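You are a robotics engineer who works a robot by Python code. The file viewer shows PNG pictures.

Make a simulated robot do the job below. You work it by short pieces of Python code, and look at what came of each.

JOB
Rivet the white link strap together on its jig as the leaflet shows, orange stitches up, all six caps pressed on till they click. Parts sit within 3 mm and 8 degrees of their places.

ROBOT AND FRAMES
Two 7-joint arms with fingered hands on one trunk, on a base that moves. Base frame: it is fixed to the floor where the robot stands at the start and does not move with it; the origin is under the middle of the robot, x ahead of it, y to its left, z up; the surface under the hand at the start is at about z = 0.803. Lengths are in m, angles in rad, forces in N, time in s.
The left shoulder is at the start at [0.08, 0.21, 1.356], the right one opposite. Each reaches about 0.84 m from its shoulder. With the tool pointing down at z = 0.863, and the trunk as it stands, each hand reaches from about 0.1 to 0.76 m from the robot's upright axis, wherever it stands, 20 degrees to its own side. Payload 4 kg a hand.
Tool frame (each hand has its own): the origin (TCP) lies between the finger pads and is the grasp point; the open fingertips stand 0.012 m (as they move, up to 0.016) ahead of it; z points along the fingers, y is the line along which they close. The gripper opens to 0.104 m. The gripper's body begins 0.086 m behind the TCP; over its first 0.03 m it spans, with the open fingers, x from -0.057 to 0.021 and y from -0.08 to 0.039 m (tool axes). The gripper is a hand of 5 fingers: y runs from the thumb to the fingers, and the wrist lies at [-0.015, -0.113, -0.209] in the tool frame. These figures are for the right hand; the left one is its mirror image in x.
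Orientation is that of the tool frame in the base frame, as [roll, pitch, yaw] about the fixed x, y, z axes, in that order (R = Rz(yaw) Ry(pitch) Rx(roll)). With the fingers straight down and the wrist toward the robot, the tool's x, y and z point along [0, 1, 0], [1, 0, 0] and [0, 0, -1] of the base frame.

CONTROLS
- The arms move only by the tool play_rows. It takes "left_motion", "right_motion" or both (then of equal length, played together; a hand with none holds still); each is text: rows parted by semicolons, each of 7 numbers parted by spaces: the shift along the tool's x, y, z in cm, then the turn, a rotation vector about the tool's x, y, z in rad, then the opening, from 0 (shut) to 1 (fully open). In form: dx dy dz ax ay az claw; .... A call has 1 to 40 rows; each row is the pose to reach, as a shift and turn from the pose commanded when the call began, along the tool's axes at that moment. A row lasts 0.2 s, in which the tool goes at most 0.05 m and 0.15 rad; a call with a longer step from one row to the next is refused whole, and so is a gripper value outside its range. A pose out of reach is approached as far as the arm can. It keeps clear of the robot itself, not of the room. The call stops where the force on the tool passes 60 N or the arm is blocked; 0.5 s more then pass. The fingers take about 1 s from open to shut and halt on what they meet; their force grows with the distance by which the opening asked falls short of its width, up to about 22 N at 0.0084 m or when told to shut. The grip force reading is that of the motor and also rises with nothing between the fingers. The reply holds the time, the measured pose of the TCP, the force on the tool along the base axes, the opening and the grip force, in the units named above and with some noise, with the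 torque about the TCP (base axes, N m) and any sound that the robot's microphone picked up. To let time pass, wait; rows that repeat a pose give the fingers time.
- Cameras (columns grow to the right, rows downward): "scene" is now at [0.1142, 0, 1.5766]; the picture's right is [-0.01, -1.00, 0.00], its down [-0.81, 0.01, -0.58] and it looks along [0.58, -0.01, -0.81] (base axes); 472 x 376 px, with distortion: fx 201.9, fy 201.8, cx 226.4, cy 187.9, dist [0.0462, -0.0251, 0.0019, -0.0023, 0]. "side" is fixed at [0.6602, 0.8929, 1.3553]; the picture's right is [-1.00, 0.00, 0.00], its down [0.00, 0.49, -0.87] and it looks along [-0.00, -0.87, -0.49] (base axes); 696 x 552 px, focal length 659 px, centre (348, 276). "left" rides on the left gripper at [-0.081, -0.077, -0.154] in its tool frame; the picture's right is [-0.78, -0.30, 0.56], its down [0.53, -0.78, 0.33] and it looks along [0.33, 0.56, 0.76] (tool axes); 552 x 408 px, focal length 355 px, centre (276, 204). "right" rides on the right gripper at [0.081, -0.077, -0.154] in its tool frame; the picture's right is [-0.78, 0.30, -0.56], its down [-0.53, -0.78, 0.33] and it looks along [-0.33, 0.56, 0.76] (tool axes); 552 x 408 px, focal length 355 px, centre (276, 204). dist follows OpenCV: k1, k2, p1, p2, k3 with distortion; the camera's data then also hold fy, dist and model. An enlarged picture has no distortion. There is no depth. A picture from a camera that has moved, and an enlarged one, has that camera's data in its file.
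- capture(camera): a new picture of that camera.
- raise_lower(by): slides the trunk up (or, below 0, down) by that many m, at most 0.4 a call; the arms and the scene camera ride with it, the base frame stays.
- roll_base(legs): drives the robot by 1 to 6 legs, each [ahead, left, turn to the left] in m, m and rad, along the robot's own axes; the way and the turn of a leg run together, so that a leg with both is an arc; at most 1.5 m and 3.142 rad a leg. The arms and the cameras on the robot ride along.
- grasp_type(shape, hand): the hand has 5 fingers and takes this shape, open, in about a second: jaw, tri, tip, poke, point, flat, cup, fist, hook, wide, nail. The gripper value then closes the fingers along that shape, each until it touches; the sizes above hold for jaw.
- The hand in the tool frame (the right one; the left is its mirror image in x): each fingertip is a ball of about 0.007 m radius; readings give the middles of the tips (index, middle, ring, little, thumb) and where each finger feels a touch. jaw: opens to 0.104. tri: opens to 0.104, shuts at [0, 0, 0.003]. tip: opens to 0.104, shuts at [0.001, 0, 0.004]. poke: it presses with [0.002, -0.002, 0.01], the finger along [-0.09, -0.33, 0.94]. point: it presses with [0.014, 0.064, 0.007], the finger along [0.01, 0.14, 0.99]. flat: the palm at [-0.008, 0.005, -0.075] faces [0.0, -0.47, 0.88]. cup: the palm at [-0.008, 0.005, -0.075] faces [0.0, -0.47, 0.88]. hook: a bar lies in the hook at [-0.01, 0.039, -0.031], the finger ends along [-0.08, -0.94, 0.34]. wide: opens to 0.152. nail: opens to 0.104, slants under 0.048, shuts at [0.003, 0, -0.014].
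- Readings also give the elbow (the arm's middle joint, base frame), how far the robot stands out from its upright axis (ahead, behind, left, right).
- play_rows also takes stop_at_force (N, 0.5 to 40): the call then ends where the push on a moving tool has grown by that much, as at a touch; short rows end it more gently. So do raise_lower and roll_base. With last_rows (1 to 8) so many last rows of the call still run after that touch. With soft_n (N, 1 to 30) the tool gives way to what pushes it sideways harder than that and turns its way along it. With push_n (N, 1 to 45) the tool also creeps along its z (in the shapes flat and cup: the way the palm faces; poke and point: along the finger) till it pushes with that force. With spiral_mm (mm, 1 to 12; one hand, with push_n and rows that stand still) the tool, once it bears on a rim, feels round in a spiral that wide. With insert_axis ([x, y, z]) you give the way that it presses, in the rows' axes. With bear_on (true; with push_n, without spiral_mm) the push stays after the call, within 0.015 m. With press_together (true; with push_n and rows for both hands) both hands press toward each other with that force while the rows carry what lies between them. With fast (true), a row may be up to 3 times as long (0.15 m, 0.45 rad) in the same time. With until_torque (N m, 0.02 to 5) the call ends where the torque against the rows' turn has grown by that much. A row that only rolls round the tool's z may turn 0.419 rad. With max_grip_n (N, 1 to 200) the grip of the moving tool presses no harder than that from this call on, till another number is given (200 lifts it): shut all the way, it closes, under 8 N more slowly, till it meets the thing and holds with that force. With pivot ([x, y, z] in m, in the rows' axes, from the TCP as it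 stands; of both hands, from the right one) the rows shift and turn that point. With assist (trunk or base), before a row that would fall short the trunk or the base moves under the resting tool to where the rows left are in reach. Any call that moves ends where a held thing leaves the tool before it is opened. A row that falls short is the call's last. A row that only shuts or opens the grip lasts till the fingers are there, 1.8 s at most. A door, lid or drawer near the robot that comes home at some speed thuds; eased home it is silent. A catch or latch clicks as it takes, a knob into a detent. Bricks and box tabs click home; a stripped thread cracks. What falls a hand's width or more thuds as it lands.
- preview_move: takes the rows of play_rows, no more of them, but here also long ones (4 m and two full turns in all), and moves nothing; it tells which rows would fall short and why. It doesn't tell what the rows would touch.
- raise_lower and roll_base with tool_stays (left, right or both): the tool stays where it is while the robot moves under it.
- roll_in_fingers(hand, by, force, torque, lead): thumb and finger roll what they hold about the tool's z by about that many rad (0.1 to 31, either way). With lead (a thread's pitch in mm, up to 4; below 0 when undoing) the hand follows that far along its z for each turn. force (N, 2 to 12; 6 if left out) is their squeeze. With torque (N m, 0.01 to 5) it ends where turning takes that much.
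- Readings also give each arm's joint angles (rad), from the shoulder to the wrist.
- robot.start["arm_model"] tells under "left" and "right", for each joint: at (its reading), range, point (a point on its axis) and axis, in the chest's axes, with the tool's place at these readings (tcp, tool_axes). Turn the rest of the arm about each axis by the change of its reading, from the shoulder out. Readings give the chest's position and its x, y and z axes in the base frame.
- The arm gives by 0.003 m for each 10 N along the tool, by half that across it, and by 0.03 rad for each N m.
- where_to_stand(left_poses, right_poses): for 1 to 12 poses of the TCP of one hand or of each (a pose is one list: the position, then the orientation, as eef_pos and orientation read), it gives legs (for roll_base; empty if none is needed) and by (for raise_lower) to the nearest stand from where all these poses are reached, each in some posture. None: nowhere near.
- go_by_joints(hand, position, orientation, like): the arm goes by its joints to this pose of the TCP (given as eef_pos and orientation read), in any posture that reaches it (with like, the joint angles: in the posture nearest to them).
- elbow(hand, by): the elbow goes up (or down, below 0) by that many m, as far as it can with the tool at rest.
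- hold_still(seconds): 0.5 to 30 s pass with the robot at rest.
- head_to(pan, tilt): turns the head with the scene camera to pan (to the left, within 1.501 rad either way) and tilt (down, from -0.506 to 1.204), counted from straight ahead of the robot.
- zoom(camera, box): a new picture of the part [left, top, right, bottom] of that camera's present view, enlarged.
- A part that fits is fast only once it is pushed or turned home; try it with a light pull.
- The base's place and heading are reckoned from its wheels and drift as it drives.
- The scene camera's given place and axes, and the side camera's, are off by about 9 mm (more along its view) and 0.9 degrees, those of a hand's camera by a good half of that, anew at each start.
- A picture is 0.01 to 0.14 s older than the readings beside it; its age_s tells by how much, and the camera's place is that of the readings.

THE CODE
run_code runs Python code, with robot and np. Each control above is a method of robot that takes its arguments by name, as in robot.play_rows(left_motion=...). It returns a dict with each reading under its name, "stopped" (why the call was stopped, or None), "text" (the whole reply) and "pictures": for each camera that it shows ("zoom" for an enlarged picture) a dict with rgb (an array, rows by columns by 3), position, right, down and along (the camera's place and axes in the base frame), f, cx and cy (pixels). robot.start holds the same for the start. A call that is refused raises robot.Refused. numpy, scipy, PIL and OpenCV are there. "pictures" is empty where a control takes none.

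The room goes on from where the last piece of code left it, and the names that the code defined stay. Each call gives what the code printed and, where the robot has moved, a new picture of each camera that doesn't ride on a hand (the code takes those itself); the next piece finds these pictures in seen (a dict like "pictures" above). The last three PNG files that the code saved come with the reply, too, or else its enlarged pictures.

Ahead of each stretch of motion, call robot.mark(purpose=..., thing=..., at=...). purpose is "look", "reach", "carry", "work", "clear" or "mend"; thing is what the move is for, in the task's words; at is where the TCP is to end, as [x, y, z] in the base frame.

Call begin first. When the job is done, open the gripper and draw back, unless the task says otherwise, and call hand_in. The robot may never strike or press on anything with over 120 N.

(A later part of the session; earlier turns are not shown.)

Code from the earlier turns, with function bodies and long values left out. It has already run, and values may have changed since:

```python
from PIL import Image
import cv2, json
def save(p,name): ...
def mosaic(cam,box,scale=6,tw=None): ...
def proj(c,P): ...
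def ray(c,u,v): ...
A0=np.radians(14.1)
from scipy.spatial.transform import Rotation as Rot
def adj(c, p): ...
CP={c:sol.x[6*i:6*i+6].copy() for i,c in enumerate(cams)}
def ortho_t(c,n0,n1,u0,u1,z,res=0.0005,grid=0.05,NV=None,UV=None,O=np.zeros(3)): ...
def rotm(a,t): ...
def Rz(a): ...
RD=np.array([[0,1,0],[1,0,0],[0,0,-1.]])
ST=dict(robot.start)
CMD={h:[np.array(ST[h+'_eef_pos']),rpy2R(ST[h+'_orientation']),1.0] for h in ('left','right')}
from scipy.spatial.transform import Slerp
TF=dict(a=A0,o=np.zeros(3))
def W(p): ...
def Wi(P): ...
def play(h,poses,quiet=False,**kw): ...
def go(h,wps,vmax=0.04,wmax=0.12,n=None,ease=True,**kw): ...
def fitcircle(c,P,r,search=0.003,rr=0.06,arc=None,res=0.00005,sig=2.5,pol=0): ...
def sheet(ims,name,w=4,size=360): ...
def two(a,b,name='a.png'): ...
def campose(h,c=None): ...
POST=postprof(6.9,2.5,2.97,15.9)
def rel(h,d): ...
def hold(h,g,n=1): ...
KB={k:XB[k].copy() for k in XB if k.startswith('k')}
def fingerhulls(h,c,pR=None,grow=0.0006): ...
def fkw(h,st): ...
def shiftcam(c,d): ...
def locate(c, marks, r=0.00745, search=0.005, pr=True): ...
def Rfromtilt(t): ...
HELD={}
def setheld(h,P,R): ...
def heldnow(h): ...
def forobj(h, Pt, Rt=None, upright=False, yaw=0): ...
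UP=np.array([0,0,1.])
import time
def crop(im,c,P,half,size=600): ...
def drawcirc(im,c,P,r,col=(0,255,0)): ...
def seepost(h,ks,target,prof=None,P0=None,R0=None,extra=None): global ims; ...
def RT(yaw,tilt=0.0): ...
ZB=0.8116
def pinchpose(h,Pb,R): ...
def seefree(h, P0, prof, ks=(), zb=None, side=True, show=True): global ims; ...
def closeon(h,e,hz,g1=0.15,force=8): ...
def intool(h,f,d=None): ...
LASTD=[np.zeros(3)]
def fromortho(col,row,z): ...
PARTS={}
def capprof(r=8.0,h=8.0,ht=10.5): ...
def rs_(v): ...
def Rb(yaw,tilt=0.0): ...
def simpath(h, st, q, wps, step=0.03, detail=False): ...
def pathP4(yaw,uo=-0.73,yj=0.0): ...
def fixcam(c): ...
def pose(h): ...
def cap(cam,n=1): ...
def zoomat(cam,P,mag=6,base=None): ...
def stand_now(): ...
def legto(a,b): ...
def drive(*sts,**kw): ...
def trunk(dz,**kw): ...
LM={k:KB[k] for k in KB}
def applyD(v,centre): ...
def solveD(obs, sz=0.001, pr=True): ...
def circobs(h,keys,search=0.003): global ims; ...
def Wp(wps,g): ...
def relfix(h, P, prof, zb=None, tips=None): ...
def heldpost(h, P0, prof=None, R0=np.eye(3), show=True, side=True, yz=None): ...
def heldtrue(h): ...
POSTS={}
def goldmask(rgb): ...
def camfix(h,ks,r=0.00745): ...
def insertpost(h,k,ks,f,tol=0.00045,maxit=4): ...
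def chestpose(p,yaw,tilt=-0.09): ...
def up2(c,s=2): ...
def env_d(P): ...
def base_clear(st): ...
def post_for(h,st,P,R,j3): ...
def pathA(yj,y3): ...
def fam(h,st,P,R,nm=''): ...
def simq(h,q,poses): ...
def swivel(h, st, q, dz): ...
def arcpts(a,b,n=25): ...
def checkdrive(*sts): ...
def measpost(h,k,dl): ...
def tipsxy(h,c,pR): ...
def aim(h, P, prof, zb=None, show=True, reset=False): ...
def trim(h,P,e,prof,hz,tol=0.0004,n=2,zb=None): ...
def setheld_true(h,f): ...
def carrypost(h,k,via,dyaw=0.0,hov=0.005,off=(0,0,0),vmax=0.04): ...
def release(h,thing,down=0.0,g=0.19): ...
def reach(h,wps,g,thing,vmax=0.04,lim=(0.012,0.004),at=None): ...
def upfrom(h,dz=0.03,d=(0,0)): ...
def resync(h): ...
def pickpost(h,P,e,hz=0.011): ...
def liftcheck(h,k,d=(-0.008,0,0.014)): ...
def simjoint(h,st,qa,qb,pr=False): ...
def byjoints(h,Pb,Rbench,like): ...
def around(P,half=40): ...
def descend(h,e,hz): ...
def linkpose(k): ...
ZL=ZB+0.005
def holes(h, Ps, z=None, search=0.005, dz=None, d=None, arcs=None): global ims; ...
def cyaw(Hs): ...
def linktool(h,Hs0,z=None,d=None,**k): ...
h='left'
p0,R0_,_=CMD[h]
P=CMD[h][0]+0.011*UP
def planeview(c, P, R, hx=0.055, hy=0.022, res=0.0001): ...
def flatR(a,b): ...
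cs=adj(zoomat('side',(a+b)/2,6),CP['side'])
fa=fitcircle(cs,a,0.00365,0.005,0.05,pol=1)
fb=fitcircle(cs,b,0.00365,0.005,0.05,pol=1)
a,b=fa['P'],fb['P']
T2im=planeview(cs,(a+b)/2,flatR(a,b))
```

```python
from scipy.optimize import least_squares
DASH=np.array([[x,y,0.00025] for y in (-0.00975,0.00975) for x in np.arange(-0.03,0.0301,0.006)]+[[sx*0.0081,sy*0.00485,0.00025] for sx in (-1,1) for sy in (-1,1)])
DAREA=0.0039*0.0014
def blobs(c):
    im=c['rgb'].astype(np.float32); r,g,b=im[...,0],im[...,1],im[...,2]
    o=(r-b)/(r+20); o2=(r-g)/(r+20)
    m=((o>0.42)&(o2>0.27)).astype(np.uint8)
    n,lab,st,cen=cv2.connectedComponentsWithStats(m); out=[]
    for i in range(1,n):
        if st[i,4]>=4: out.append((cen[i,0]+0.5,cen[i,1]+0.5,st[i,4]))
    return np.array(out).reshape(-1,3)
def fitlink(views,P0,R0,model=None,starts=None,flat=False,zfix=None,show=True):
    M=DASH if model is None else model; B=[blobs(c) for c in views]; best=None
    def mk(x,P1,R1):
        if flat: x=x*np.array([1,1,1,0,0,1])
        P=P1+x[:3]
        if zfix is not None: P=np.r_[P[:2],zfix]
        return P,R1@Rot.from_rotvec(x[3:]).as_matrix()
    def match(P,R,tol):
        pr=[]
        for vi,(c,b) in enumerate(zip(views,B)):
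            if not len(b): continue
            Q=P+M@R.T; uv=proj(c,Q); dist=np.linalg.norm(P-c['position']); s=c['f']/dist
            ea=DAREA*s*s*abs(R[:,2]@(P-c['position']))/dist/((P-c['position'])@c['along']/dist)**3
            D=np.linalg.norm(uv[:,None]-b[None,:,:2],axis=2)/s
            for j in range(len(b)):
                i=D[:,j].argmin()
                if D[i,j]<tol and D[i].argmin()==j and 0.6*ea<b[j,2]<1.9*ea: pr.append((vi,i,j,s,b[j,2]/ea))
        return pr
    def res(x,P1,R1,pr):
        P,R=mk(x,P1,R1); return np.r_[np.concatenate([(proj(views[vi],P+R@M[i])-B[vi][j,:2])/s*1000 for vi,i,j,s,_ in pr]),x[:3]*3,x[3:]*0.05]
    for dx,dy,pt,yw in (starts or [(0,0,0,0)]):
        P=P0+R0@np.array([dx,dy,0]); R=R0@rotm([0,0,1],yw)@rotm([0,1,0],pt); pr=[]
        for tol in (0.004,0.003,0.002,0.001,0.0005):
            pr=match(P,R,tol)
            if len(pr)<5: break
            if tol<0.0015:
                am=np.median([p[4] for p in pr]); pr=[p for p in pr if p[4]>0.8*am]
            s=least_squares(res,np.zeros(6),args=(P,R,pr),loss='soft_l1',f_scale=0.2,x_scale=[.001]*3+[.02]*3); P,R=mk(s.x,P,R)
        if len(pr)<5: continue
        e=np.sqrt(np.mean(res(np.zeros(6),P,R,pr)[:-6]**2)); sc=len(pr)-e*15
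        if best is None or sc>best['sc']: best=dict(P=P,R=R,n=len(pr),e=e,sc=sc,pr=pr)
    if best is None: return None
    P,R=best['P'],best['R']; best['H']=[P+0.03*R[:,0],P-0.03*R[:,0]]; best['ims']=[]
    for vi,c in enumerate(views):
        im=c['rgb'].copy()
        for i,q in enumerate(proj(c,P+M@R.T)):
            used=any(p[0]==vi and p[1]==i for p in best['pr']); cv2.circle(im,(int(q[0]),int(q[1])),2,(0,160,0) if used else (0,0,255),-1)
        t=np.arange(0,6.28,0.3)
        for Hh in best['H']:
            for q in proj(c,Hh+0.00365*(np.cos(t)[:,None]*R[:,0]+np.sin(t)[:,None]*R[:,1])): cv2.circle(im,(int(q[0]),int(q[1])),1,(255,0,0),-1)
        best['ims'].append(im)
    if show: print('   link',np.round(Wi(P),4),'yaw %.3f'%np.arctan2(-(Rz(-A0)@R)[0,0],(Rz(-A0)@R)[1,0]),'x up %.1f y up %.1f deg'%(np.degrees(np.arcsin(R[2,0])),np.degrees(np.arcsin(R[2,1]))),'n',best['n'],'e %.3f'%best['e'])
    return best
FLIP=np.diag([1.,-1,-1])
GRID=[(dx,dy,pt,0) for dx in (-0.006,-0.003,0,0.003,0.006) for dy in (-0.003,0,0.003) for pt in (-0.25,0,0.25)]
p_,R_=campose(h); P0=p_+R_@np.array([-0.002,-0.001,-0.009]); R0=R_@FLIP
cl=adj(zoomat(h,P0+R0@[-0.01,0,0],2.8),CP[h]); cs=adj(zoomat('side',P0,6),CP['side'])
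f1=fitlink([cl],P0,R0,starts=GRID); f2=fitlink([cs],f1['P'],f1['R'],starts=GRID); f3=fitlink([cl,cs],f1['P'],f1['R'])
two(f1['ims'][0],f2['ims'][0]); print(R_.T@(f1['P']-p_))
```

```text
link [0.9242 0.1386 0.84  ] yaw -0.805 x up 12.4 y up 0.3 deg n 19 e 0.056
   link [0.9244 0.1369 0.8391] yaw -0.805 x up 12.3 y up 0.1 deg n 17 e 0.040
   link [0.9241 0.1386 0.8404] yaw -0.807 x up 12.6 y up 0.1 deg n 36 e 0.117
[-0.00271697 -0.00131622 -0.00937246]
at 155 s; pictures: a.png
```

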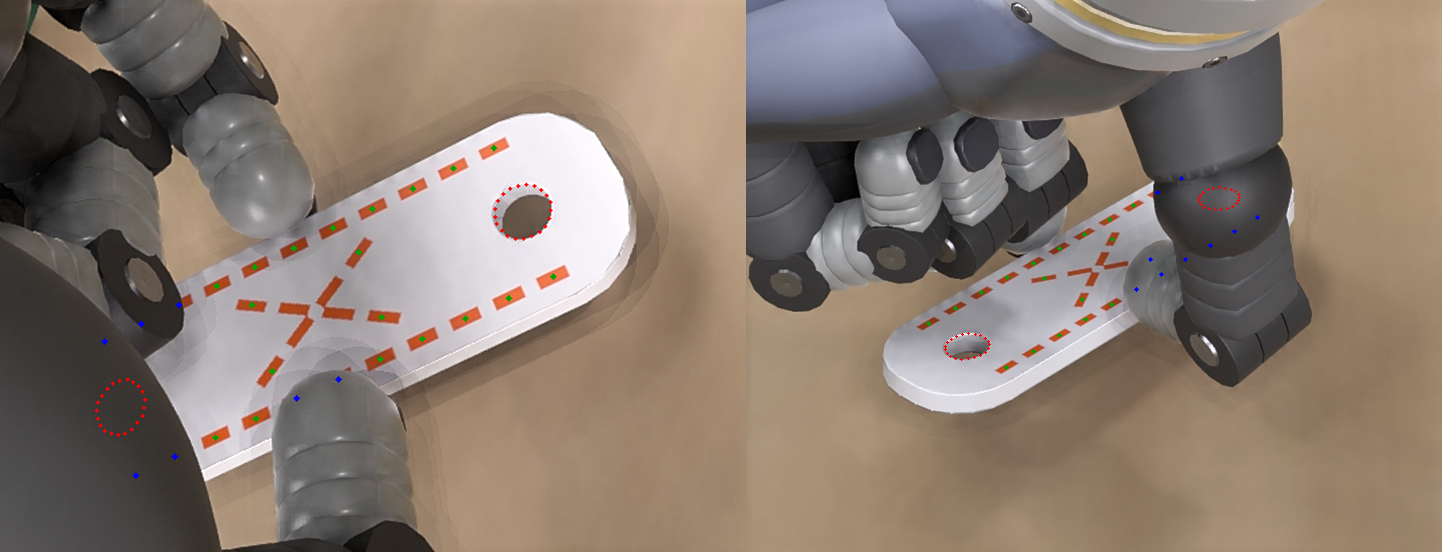

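```python
setheld_true(h,f1)
def linktarget(ka,kb,ztop):
    a=POSTS.get(ka,KB[ka]).copy(); b=POSTS.get(kb,KB[kb]).copy(); a[2]=b[2]=ztop
    return (a+b)/2,flatR(a,b)
ZR=0.8401
Pt,Rt=linktarget('k1','k2',ZR+0.0134+0.005+0.008)
pt,Rtt=forobj(h,Pt,Rt); print(Wi(pt),Rot.from_matrix(Rz(-A0)@Rtt@RD.T).as_rotvec())
Rend=Rz(-A0)@Rtt
def mixR(Ra,Rb_,t): return Slerp([0,1],Rot.from_matrix([Ra,Rb_]))(t).as_matrix()
Rn=Rz(-A0)@CMD[h][1]
wps=[((0.90,0.16,0.85),Rn),((0.79,0.155,0.87),Rb(-0.7)),((0.66,0.06,0.885),mixR(Rb(-0.7),Rend,0.6)),(Wi(pt)+[0,0.02,0.012],Rend),(Wi(pt),Rend)]
print(simpath(h,stand_now(),np.array(ST[h+'_joint angles']),wps,detail=True))
```

```text
[ 0.60867142 -0.090741    0.85676906] [-0.21624297 -0.0039693  -0.0063742 ]
    [0.927 0.142 0.835] q [ 0.91  0.65  0.19  1.05  0.41 -1.31 -0.97] elbow [0.57 0.19 0.99] {'leaf': 0.082, 'sill': 0.061, 'wall': 0.091, 'guss': 0.212}
    [0.9  0.16 0.85] q [ 0.93  0.58  0.2   1.22  0.42 -1.42 -0.97] elbow [0.55 0.2  0.97] {'leaf': 0.094, 'sill': 0.081, 'wall': 0.118, 'guss': 0.227}
    [0.79  0.155 0.87 ] q [ 0.87  0.24  0.22  1.76  0.42 -1.54 -0.77] elbow [0.45 0.19 0.94] {'leaf': 0.089, 'sill': 0.189, 'wall': 0.228, 'guss': 0.216}
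    [0.66  0.06  0.885] q [ 0.61 -0.25 -0.07  2.23  0.02 -1.31  0.15] elbow [0.31 0.23 0.95] {'leaf': 0.108, 'sill': 0.325, 'wall': 0.366, 'guss': 0.144}
    [ 0.609 -0.071  0.869] q [ 0.4  -0.07 -0.58  2.01 -0.52 -1.47  1.1 ] elbow [0.37 0.23 0.94] {'leaf': 0.158, 'sill': 0.386, 'wall': 0.425, 'guss': 0.098}
    [ 0.609 -0.091  0.857] q [ 0.38 -0.01 -0.62  1.93 -0.52 -1.47  1.18] elbow [0.39 0.22 0.94] {'leaf': 0.164, 'sill': 0.387, 'wall': 0.425, 'guss': 0.092}
({'leaf': 0.082, 'sill': 0.061, 'wall': 0.091, 'guss': 0.092, 'jm': 0.329, 'err': 0.0, 'table': 0.031}, array([ 0.37958379, -0.01288139, -0.61547393,  1.92952118, -0.52284666,
       -1.4675287 ,  1.17582653]))
at 155 s; pictures: none, as the robot has not moved
```

```python
robot.mark(purpose='carry',thing='link',at=list(pt-0.02*UP))
go(h,Wp(wps,0),vmax=0.032); time.sleep(0.4)
def seelink(h,starts=None,model=None,side=False):
    P0,R0=heldtrue(h); cl=adj(zoomat(h,P0+R0@[-0.01 if h=='left' else 0.01,0,0],2.8),CP[h])
    f=fitlink([cl],P0,R0,starts=starts or [(0,0,0,0),(0,0,0.15,0),(0,0,-0.15,0)],model=model)
    if f is not None: setheld_true(h,f); print('   in tool',np.round(HELD[h][0]*1000,2))
    return f
f=seelink(h); c=cap(h); two(c,f['ims'][0],'a.png')
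save(zoomat('side',Pt,5),'b.png')
```

```text
left t 160.6 bench [ 0.6103 -0.0881  0.8534] rot [-0.216  0.006 -0.012] err [ 0.9  2.9 -3.4] gap 0.0198 gf 4.9 F [-1.1, 0.1, -0.4] stop None
   q [0.337, -0.028, -0.546, 1.941, -0.51, -1.45, 1.15] tips [-0.0027, 0.017, -0.0125] [-0.0026, -0.0205, -0.0143] chest z 1.236
    ['left_touch: [[0.0012, 0.0121, -0.0078], -, -, -, [0.0013, -0.0144, -0.0075]]', "left joints allow a turn about the tool's z of: [4.887, -0.698]"]
   link [ 0.6085 -0.0871  0.8625] yaw -0.002 x up 3.1 y up -0.7 deg n 19 e 0.058
   in tool [-2.92 -1.55 -9.03]
at 161 s; pictures: scene, side, a.png, b.png
```

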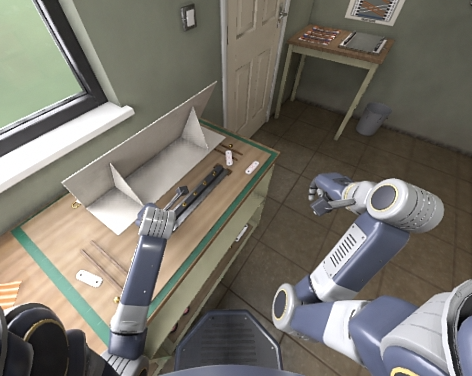

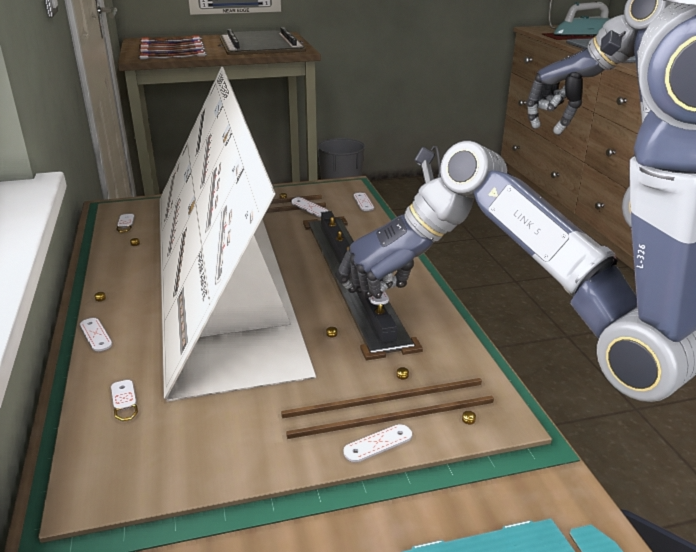

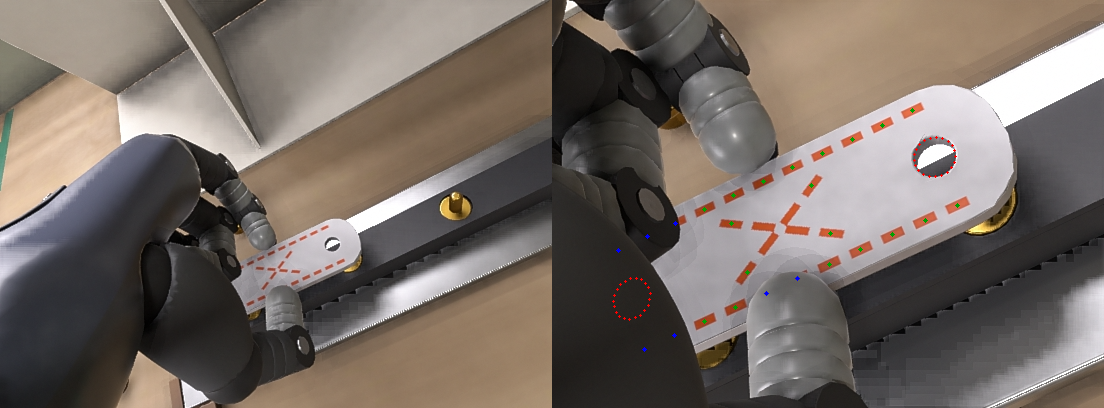

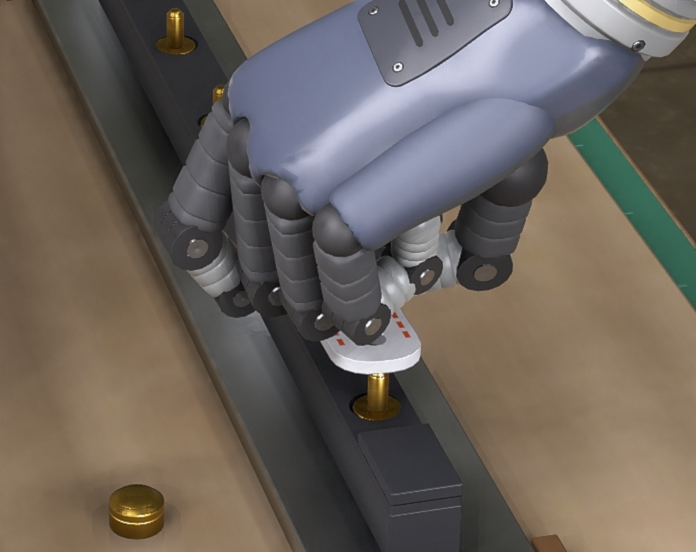

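```python
ims=[]; LASTD[0]=np.zeros(3)
POSTS['k1']=KB['k1']-0.0026*UP
print({k:np.round(Wi(v),4) for k,v in POSTS.items()})
d=camfix(h,['k3',('k2',(150,260))])
sheet(ims,'a.png')
P,R=heldtrue(h); print('link',np.round(Wi(P+d),4),'target',np.round(Wi(Pt),4))
cs=adj(zoomat('side',KB['k1']+0.008*UP,8),CP['side'])
im=cs['rgb'].copy()
for Q,col in ((POSTS['k1']+0.016*UP,(0,255,0)),(POSTS['k1']+0.0025*UP,(0,255,0))): cv2.drawMarker(im,tuple(int(x) for x in proj(cs,Q)),col,cv2.MARKER_CROSS,8,1)
t=np.arange(-1.57,1.571,0.1)
for q in proj(cs,P+d+0.03*R[:,0]+0.013*(np.cos(t)[:,None]*R[:,0]+np.sin(t)[:,None]*R[:,1])): cv2.circle(im,(int(q[0]),int(q[1])),1,(255,0,0),-1)
Image.fromarray(im).save('b.png')
```

```text
{'k4': array([ 0.6067, -0.2407,  0.8375]), 'k5': array([ 0.6078, -0.3009,  0.8374]), 'k6': array([ 0.6066, -0.361 ,  0.8375]), 'k3': array([ 0.6068, -0.1806,  0.8375]), 'k2': array([ 0.6071, -0.1213,  0.8375]), 'k1': array([ 0.6075, -0.0614,  0.8375])}
   shift [ 0.54 -1.73  0.44] res [0.03, 0.04]
link [ 0.6091 -0.0889  0.863 ] target [ 0.6073 -0.0914  0.8665]
at 161 s; pictures: a.png, b.png
```

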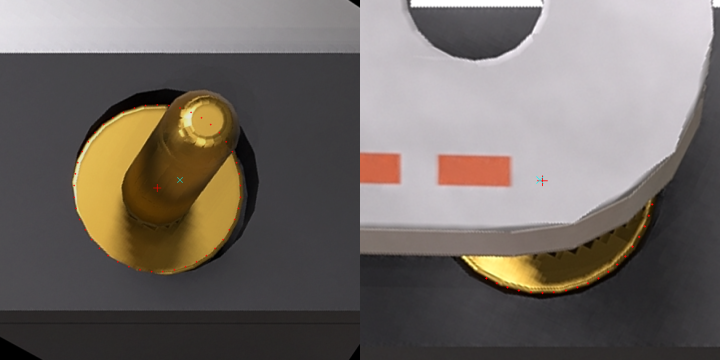

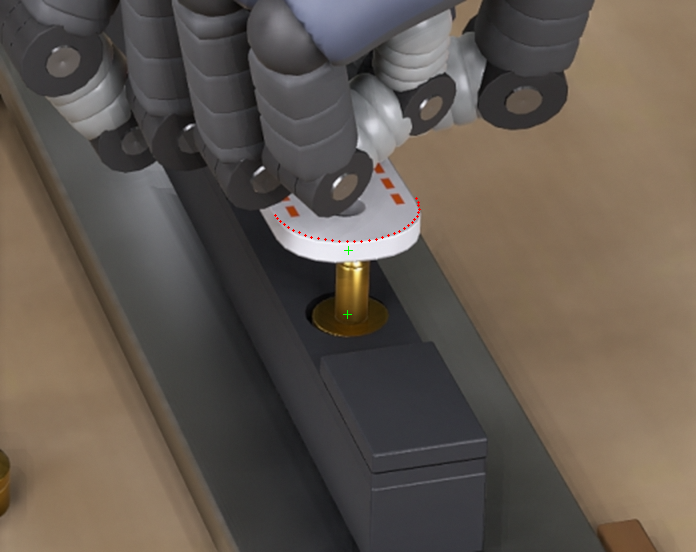

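```python
POSTS['k1']=KB['k1']-0.0026*UP+Rz(A0)@[-0.0006,0,0]
def objmove(h,P,R,Pt,Rt):
    # commanded pose that takes the held thing from its true pose (P,R) to (Pt,Rt)
    dR=Rt@R.T; p_,R_=campose(h); lever=R_@HELD[h][0]
    return CMD[h][0]+(Pt-P)+lever-dR@lever,dR@CMD[h][1]
def linkerr(h,ka,kb,keys,ztop,model=None):
    global ims
    ims=[]; f=seelink(h,model=model); d=camfix(h,keys); P,R=f['P']+d,f['R']; Pt,Rt=linktarget(ka,kb,ztop)
    if R[:,0]@Rt[:,0]<0: Rt=Rt@np.diag([-1,-1,1.])
    print('   link - target',np.round(Rz(-A0)@(P-Pt)*1000,2),'turn',np.round(np.degrees(Rot.from_matrix(Rz(-A0)@R@Rt.T@Rz(A0)).as_rotvec()),2))
    ims.append(f['ims'][0]); return P,R,Pt,Rt
P,R,Pt,Rt=linkerr(h,'k1','k2',['k3',('k2',(150,260))],ZR+0.0134+0.005+0.002)
p1,R1=objmove(h,P,R,Pt,Rt); go(h,[(p1,R1,0)],n=3); time.sleep(0.4)
P,R,Pt,Rt=linkerr(h,'k1','k2',['k3',('k2',(150,260))],ZR+0.0134+0.005+0.002)
two(zoomat(h,Pt,2.2),zoomat('side',KB['k1']+0.01*UP,8))
```

```text
link [ 0.6085 -0.0871  0.8626] yaw -0.002 x up 3.1 y up -0.6 deg n 19 e 0.051
   in tool [-2.93 -1.55 -9.06]
   shift [ 0.54 -1.73  0.44] res [0.03, 0.04]
   link - target [2.07 2.5  2.49] turn [ 3.12 -0.64 -0.37]
left t 161.6 bench [ 0.6066 -0.0915  0.8524] rot [-0.272  0.012 -0.003] err [-0.5  2.2 -1.8] gap 0.0198 gf 4.9 F [-0.3, 0.4, -0.3] stop None
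   q [0.342, -0.066, -0.539, 1.953, -0.503, -1.388, 1.182] tips [-0.0027, 0.017, -0.0125] [-0.0026, -0.0205, -0.0143] chest z 1.236
    ['left_touch: [[0.0017, 0.0123, -0.0084], -, -, -, [0.0009, -0.0141, -0.007]]', "left joints allow a turn about the tool's z of: [4.887, -0.698]"]
   link [ 0.6048 -0.0919  0.8617] yaw 0.005 x up -0.0 y up -0.2 deg n 19 e 0.059
   in tool [-2.92 -1.55 -9.03]
   shift [ 1.86 -0.59 -3.99] res [0.21, 0.2]
   link - target [-0.35 -1.12 -2.76] turn [-0.03 -0.22  0.07]
at 162 s; pictures: scene, side, a.png
```

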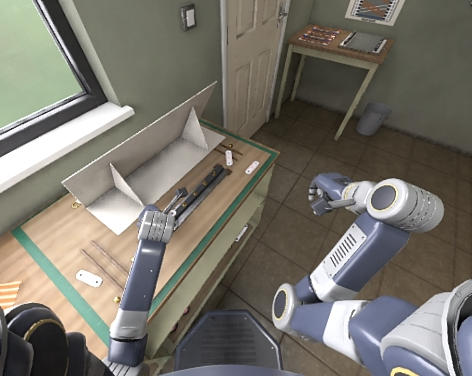

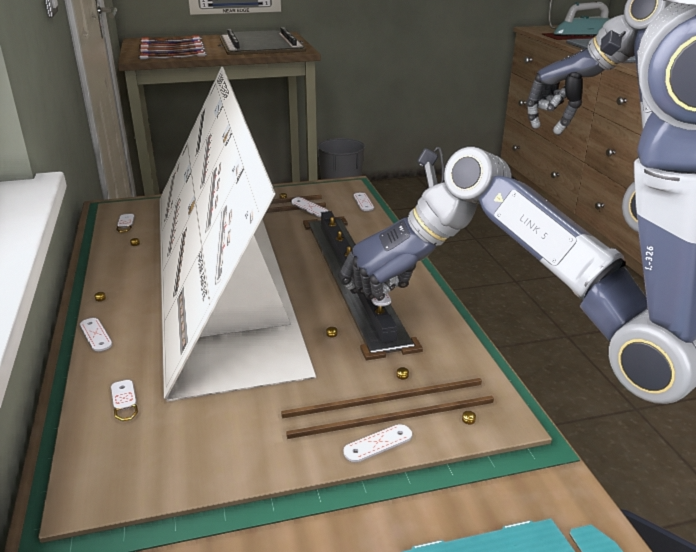

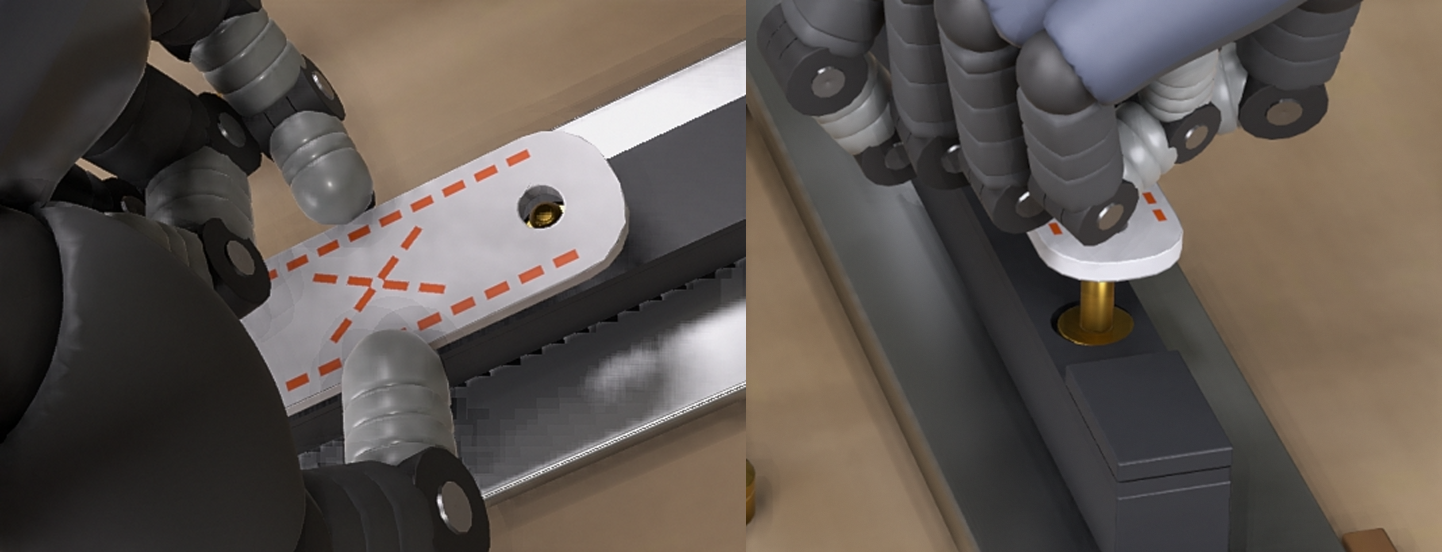

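```python
ZT=0.8535
def camfix2(h,feats,d0=None,wz=4e-3):
    # feats: (key,kind[,arc]) kind: head | tip
    c0=cap(h); A=np.zeros((3,3)); bb=np.zeros(3); rows=[]; d=np.zeros(3) if d0 is None else d0
    for i,ft in enumerate(feats):
        k,kind=ft[:2]; arc=ft[2] if len(ft)>2 else None; s=0.004 if i==0 else 0.0015
        if kind=='head': P=POSTS[k]+0.0025*UP; rad=0.00688; kw=dict(pol=-1,rr=0.015 if arc is None else 0)
        elif kind=='tip': P=np.r_[POSTS[k][:2],ZT]; rad=RTIP; kw=dict(rr=0.05,res=0.000025)
        else: P=LM[k]; rad=kind; kw=dict(rr=0.02)
        c=adj(zoomat(h,P-d,base=c0),CP[h]); cs=shiftcam(c,d)
        f=fitcircle(cs,P,rad,search=s,arc=arc,**kw); r_=ray(c,*f['px']); ims.append(f['im'])
        M=np.eye(3)-np.outer(r_,r_); A+=M; bb+=M@(P-c['position']); rows.append((M,P-c['position']))
        d=np.linalg.solve(A+np.diag([1e-5,1e-5,wz]),bb)
    LASTD[0]=d
    print('   shift',np.round(Rz(-TF['a'])@d*1000,2),'res',[round(float(np.linalg.norm(M@(P-d)))*1000,2) for M,P in rows]); return d
print(POST)
RTIP=0.0016
ims=[]; d=camfix2(h,[('k3','head'),('k3','tip'),('k2','tip')]); sheet(ims,'a.png',size=450)
P,R=heldtrue(h); print(np.round(Rz(-A0)@(P+d-Pt)*1000,2))
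```

```text
[[(0, 6.75), (0.15, 6.9), (2.3, 6.9), (2.5, 6.7)], [(2.5, 2.97), (12.9, 2.97), (14.7, 2.4555000000000002), (15.9, 1.5)]]
   shift [ 0.15  0.34 -0.63] res [0.23, 0.22, 0.27]
[-2.06 -0.19  0.6 ]
at 162 s; pictures: a.png
```

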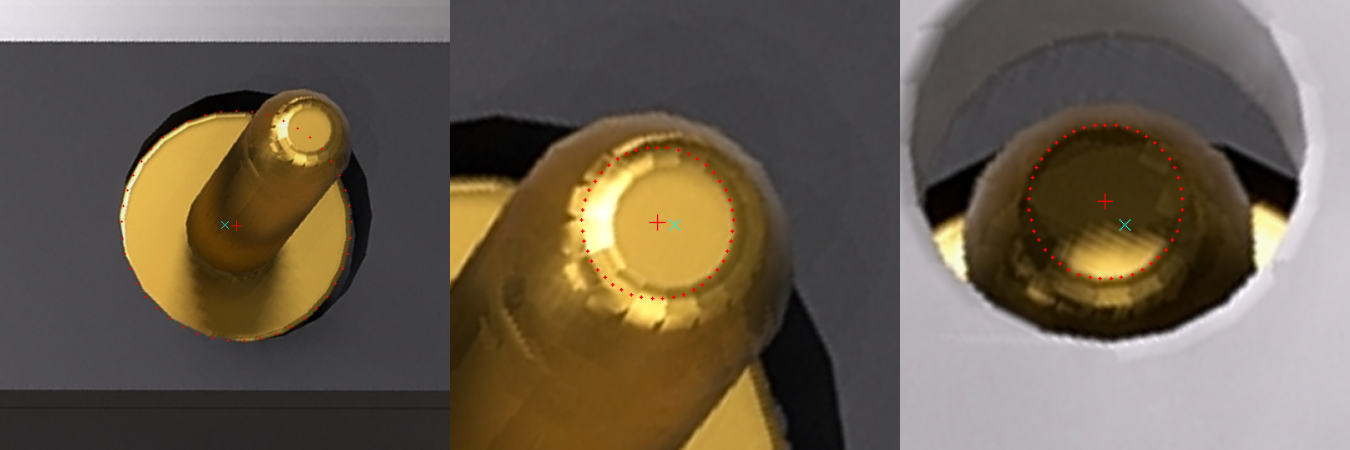

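```python
def siden(k,Hole):
    c=adj(zoomat('side',Hole,8),CP['side'])
    a=fitcircle(c,Hole,0.013,search=0.003,rr=0,arc=(5,175),pol=-1); b=fitcircle(c,POSTS[k]+0.0025*UP,0.00688,search=0.0015,rr=0,arc=(-20,200),pol=-1)
    ims.extend([a['im'],b['im']]); print('   side: hole',np.round(Rz(-A0)@(a['P']-Hole)*1000,2),'post',np.round(Rz(-A0)@(b['P']-POSTS[k])*1000,2)[:2],'hole-post',np.round(Rz(-A0)@(a['P']-b['P'])*1000,2)[:2])
go(h,[(rel(h,[0.002,0.0002,-0.001]),None,0)],n=2); time.sleep(0.4)
ims=[]; f=seelink(h); d=camfix2(h,[('k3','head'),('k2','tip')],wz=0.03); P,R=f['P']+d,f['R']; print(np.round(Rz(-A0)@(P-Pt)*1000,2)); siden('k1',P+0.03*R[:,0]); sheet(ims,'a.png')
```

```text
left t 162.3 bench [ 0.6083 -0.0909  0.8517] rot [-0.273  0.012 -0.003] err [-0.9  2.5 -1.5] gap 0.0198 gf 5.0 F [-0.9, 0.1, -0.1] stop None
   q [0.347, -0.07, -0.532, 1.953, -0.497, -1.381, 1.171] tips [-0.0027, 0.017, -0.0125] [-0.0026, -0.0205, -0.0143] chest z 1.236
    ['left_touch: [[0.0014, 0.0115, -0.0075], -, -, -, [0.0007, -0.014, -0.008]]', "left joints allow a turn about the tool's z of: [4.887, -0.698]"]
   link [ 0.6064 -0.0891  0.8609] yaw 0.005 x up -0.2 y up -0.2 deg n 19 e 0.057
   in tool [-2.9  -1.53 -8.98]
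   shift [ 1.03 -0.91 -0.54] res [0.07, 0.07]
[ 0.39  1.36 -0.18]
   side: hole [0.07 0.98 0.  ] post [0.27 0.68] hole-post [0.15 1.72]
at 162 s; pictures: scene, side, a.png
```

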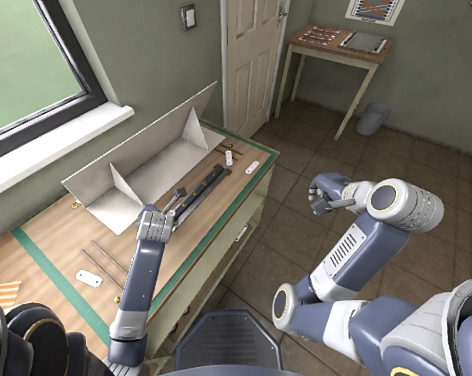

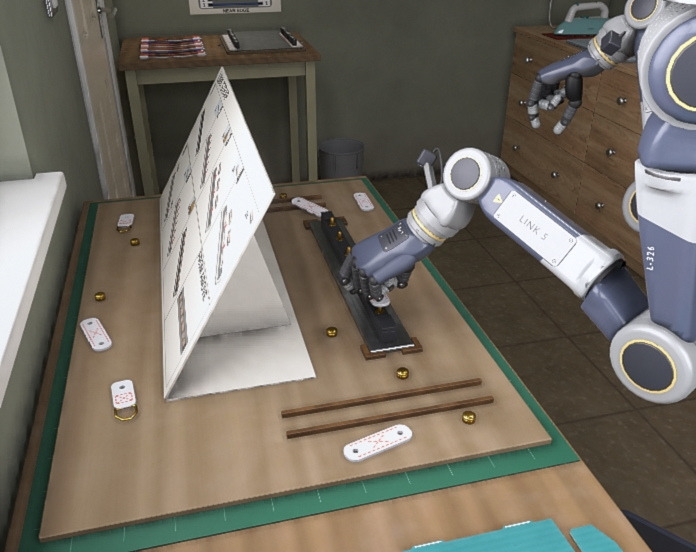

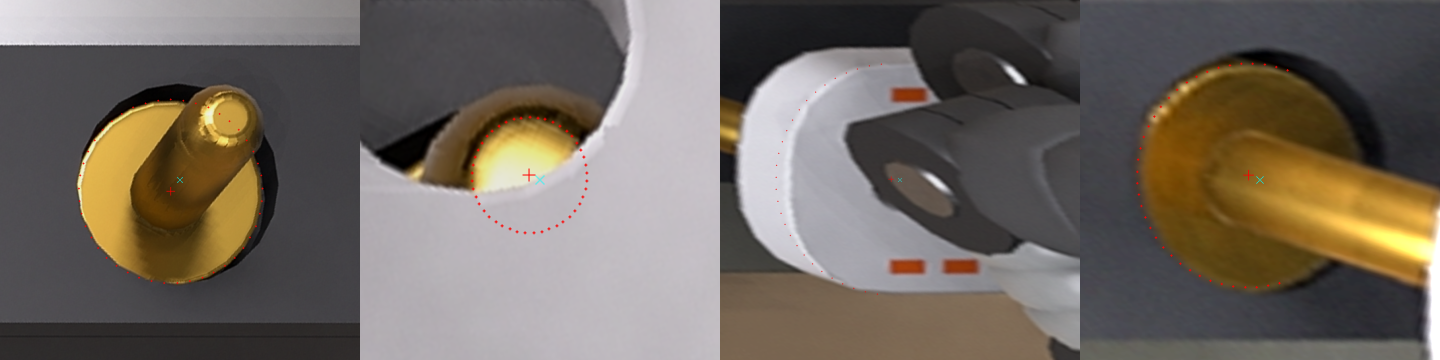

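```python
p0=rel(h,[-0.0002,-0.0007,0]); R0_=CMD[h][1]
r=play(h,[(p0-UP*z,R0_,0) for z in (0.002,0.0045,0.007)],stop_at_force=3); time.sleep(0.3)
ims=[]; f=seelink(h); d=camfix2(h,[('k3','head'),('k2','tip')],wz=0.03); P,R=f['P']+d,f['R']; print(np.round(Rz(-A0)@(P-Pt)*1000,2))
two(zoomat(h,Pt,2.2),zoomat('side',KB['k1']+0.01*UP,8))
```

```text
left t 163.6 bench [ 0.6073 -0.0915  0.8464] rot [-0.273  0.012 -0.003] err [-1.6  2.4  0.2] gap 0.0198 gf 4.8 F [-0.5, -0.3, 0.0] stop None
   q [0.346, -0.079, -0.531, 1.937, -0.504, -1.358, 1.182] tips [-0.0027, 0.017, -0.0125] [-0.0026, -0.0205, -0.0143] chest z 1.236
    ['left_touch: [[0.0007, 0.0122, -0.0079], -, -, -, [0.0013, -0.0139, -0.0064]]', "left joints allow a turn about the tool's z of: [4.887, -0.873]"]
   link [ 0.6042 -0.0906  0.8544] yaw 0.005 x up 0.1 y up -0.2 deg n 19 e 0.059
   in tool [-2.93 -1.54 -9.01]
   shift [ 2.91 -0.22 -0.88] res [0.14, 0.14]
[ 0.1   0.57 -6.95]
at 164 s; pictures: scene, side, a.png
```

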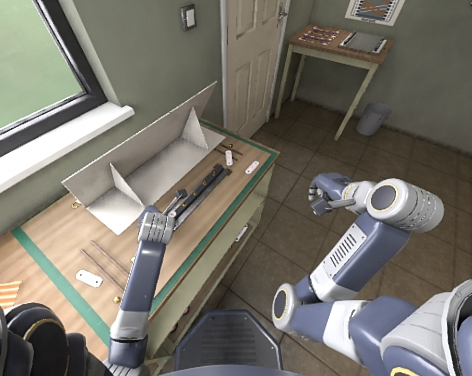

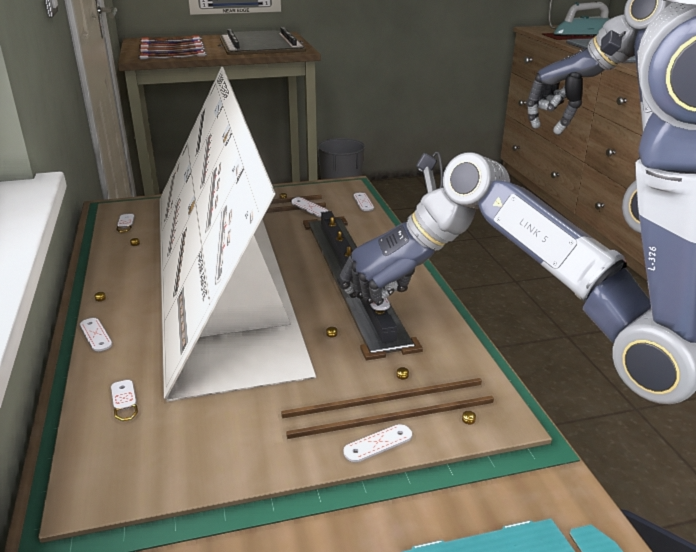

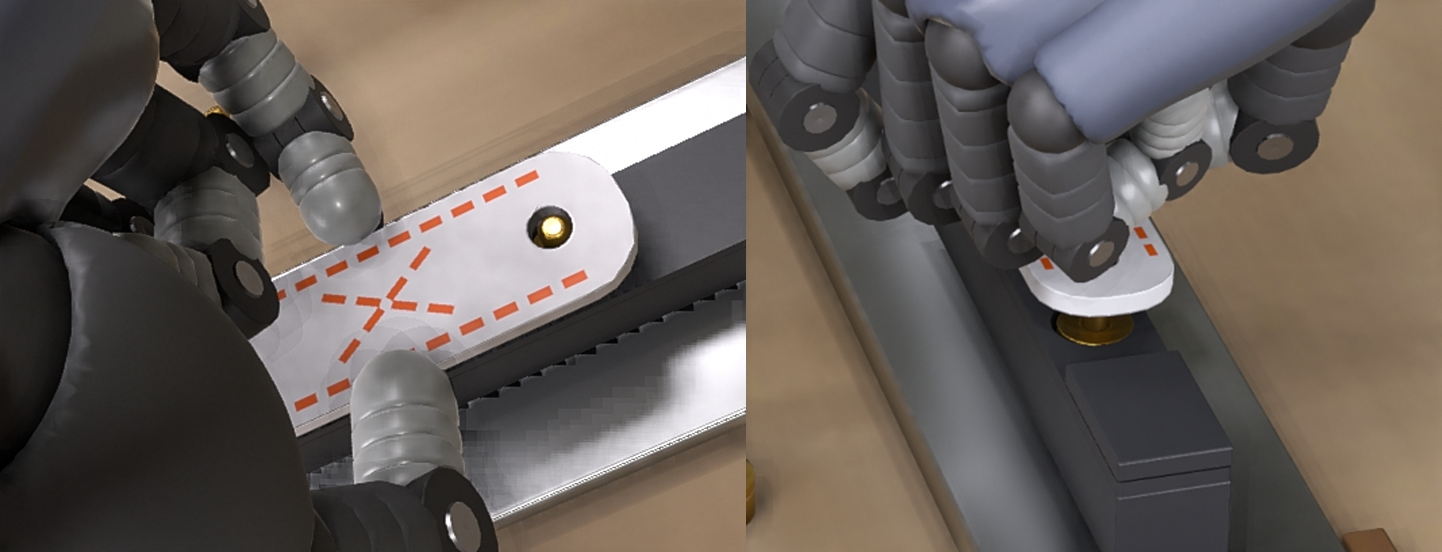

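```python
p0=rel(h,[0,-0.0002,0]); R0_=CMD[h][1]
r=play(h,[(p0-UP*z,R0_,0) for z in (0.003,0.006,0.0085)],stop_at_force=2.5); time.sleep(0.3)
ims=[]; f=seelink(h); d=camfix2(h,[('k3','head'),('k2','tip')],wz=0.03); P,R=f['P']+d,f['R']; print(np.round(Wi(P),4))
two(zoomat(h,Pt,2.2),zoomat('side',KB['k1']+0.01*UP,8))
cs=adj(mosaic('side',(270,360,510,470),6),CP['side'])
Image.fromarray(ortho_t(cs,0.62,0.74,0.08,0.2,ZB+0.006,res=0.00015,grid=0.01,NV=Rz(A0)[:,0],UV=Rz(A0)[:,1],O=W(np.zeros(3)))).save('b.png')
```

```text
left t 164.5 bench [ 0.6084 -0.0924  0.8378] rot [-0.273  0.012 -0.003] err [-0.4  2.   0.1] gap 0.0198 gf 5.5 F [-1.0, 1.3, 0.4] stop None
   q [0.344, -0.082, -0.531, 1.911, -0.51, -1.333, 1.197] tips [-0.0027, 0.017, -0.0125] [-0.0026, -0.0205, -0.0143] chest z 1.236
    ['left_touch: [[0.0013, 0.0117, -0.0077], -, -, -, [0.0012, -0.0135, -0.0067]]', "left joints allow a turn about the tool's z of: [4.887, -0.873]"]
   link [ 0.6065 -0.0937  0.8451] yaw 0.005 x up -0.1 y up -0.4 deg n 19 e 0.056
   in tool [-2.87 -1.51 -8.97]
   shift [-0.2   1.5   1.94] res [0.26, 0.24]
[ 0.6063 -0.0922  0.847 ]
at 165 s; pictures: scene, side, a.png, b.png
```

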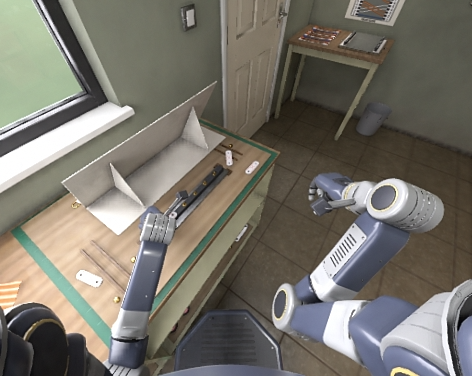

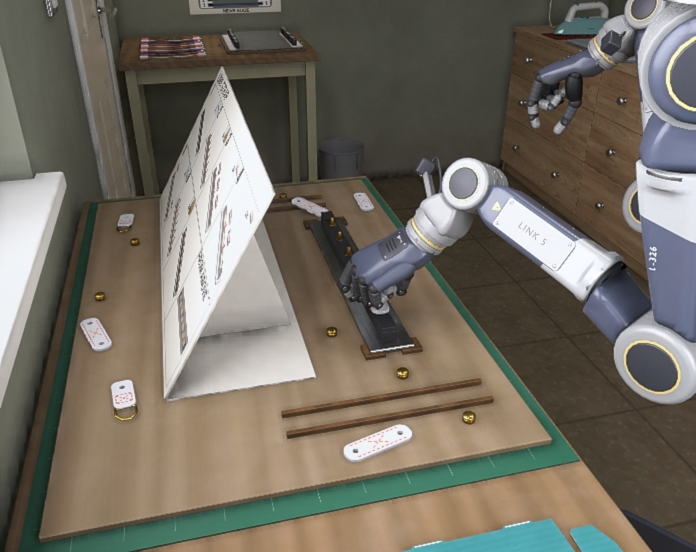

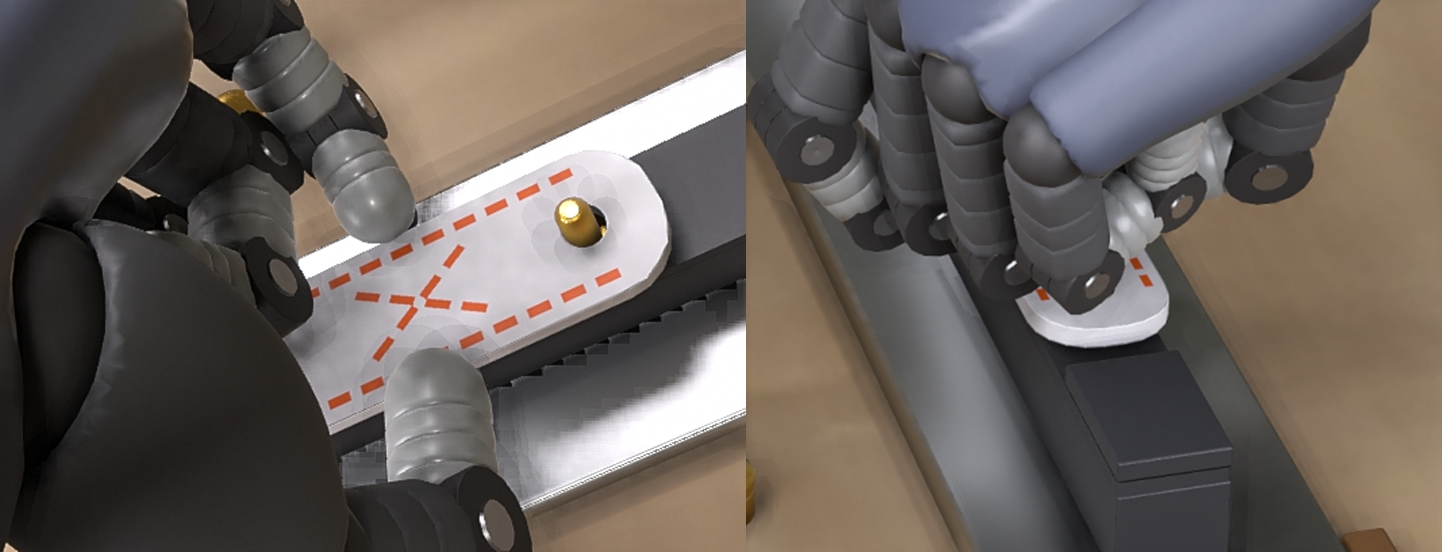

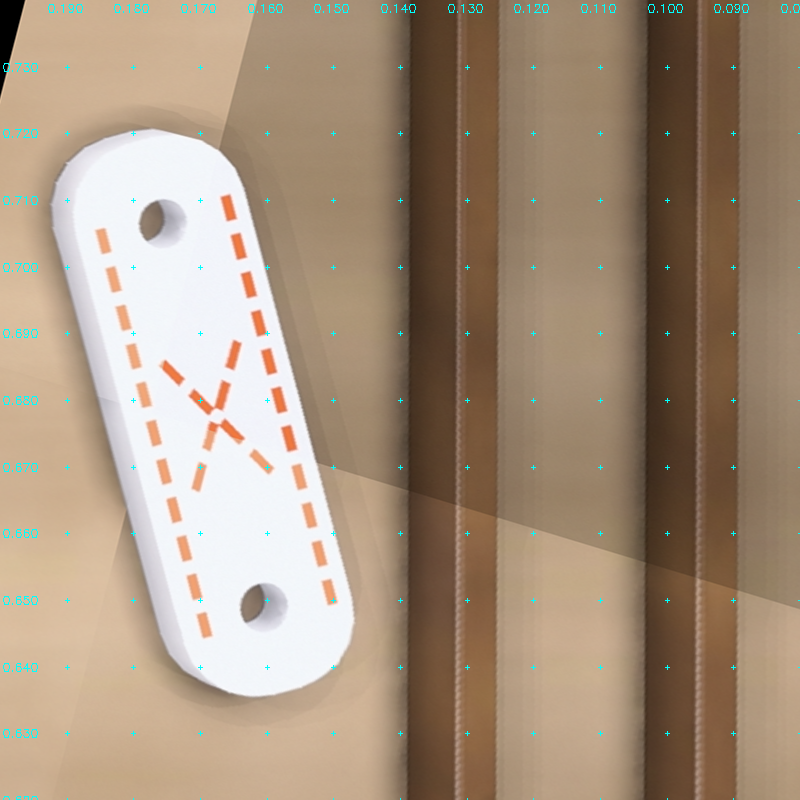

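```python
a,b=[W(np.r_[p[:2],ZL]) for p in PARTS['L2']]
cs=adj(zoomat('side',(a+b)/2,6),CP['side']); fL=fitlink([cs],(a+b)/2,flatR(a,b),flat=True,zfix=ZL)
release(h,'link',down=0.0007,g=0.33)
LIN={'left':np.array([-0.0005,-0.0012,-0.011]),'right':np.array([0.0005,-0.0012,-0.011])}
def overlink(h,P,R,dz,yawb=None):
    Rb_=Rz(-A0)@R; yaw=np.arctan2(-Rb_[0,0],Rb_[1,0])
    if yawb is not None: yaw=yawb+(yaw-yawb+np.pi/2)%np.pi-np.pi/2
    Rt=Rb(yaw); return Wi(P)-Rt@LIN[h]+[0,0,dz],Rt
resync(h)
pL,RL=overlink(h,fL['P'],fL['R'],0.022,-1.3); print(pL)
Rn=Rz(-A0)@CMD[h][1]; p0=Wi(CMD[h][0])
wps=[(p0+[0,0.001,0.022],Rn),(p0+[0.02,0.08,0.035],mixR(Rn,RL,0.3)),(pL+[0,-0.02,0.02],mixR(Rn,RL,0.92)),(pL,RL)]
print(simpath(h,stand_now(),np.array(ST[h+'_joint angles']),wps,detail=True))
two(zoomat(h,Pt,2.2),zoomat('side',KB['k1']+0.01*UP,8))
```

```text
link [0.6773 0.1668 0.8166] yaw -1.312 x up 0.0 y up 0.0 deg n 26 e 0.074
[0.67813696 0.16581667 0.8276    ]
    [ 0.607 -0.091  0.839] q [ 0.35 -0.09 -0.53  1.91 -0.51 -1.33  1.2 ] elbow [0.37 0.24 0.94] {'leaf': 0.174, 'sill': 0.392, 'wall': 0.427, 'guss': 0.09}
    [ 0.607 -0.092  0.857] q [ 0.34 -0.05 -0.54  1.95 -0.5  -1.41  1.19] elbow [0.38 0.23 0.94] {'leaf': 0.164, 'sill': 0.388, 'wall': 0.426, 'guss': 0.093}
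    [ 0.627 -0.013  0.87 ] q [ 0.5  -0.26 -0.22  2.16 -0.06 -1.2   0.31] elbow [0.31 0.25 0.95] {'leaf': 0.128, 'sill': 0.355, 'wall': 0.395, 'guss': 0.103}
    [0.678 0.146 0.848] q [ 0.76  0.02  0.41  1.89  0.66 -1.78 -1.25] elbow [0.39 0.2  0.94] {'leaf': 0.131, 'sill': 0.3, 'wall': 0.34, 'guss': 0.202}
    [0.678 0.166 0.828] q [ 0.79  0.05  0.44  1.8   0.65 -1.82 -1.44] elbow [0.39 0.19 0.94] {'leaf': 0.149, 'sill': 0.305, 'wall': 0.343, 'guss': 0.22}
({'leaf': 0.106, 'sill': 0.3, 'wall': 0.34, 'guss': 0.09, 'jm': 0.192, 'err': 0.0, 'table': 0.046}, array([ 0.79485664,  0.04735015,  0.44353642,  1.80240523,  0.64506718,
       -1.81540625, -1.43538822]))
at 166 s; pictures: scene, side, a.png
```

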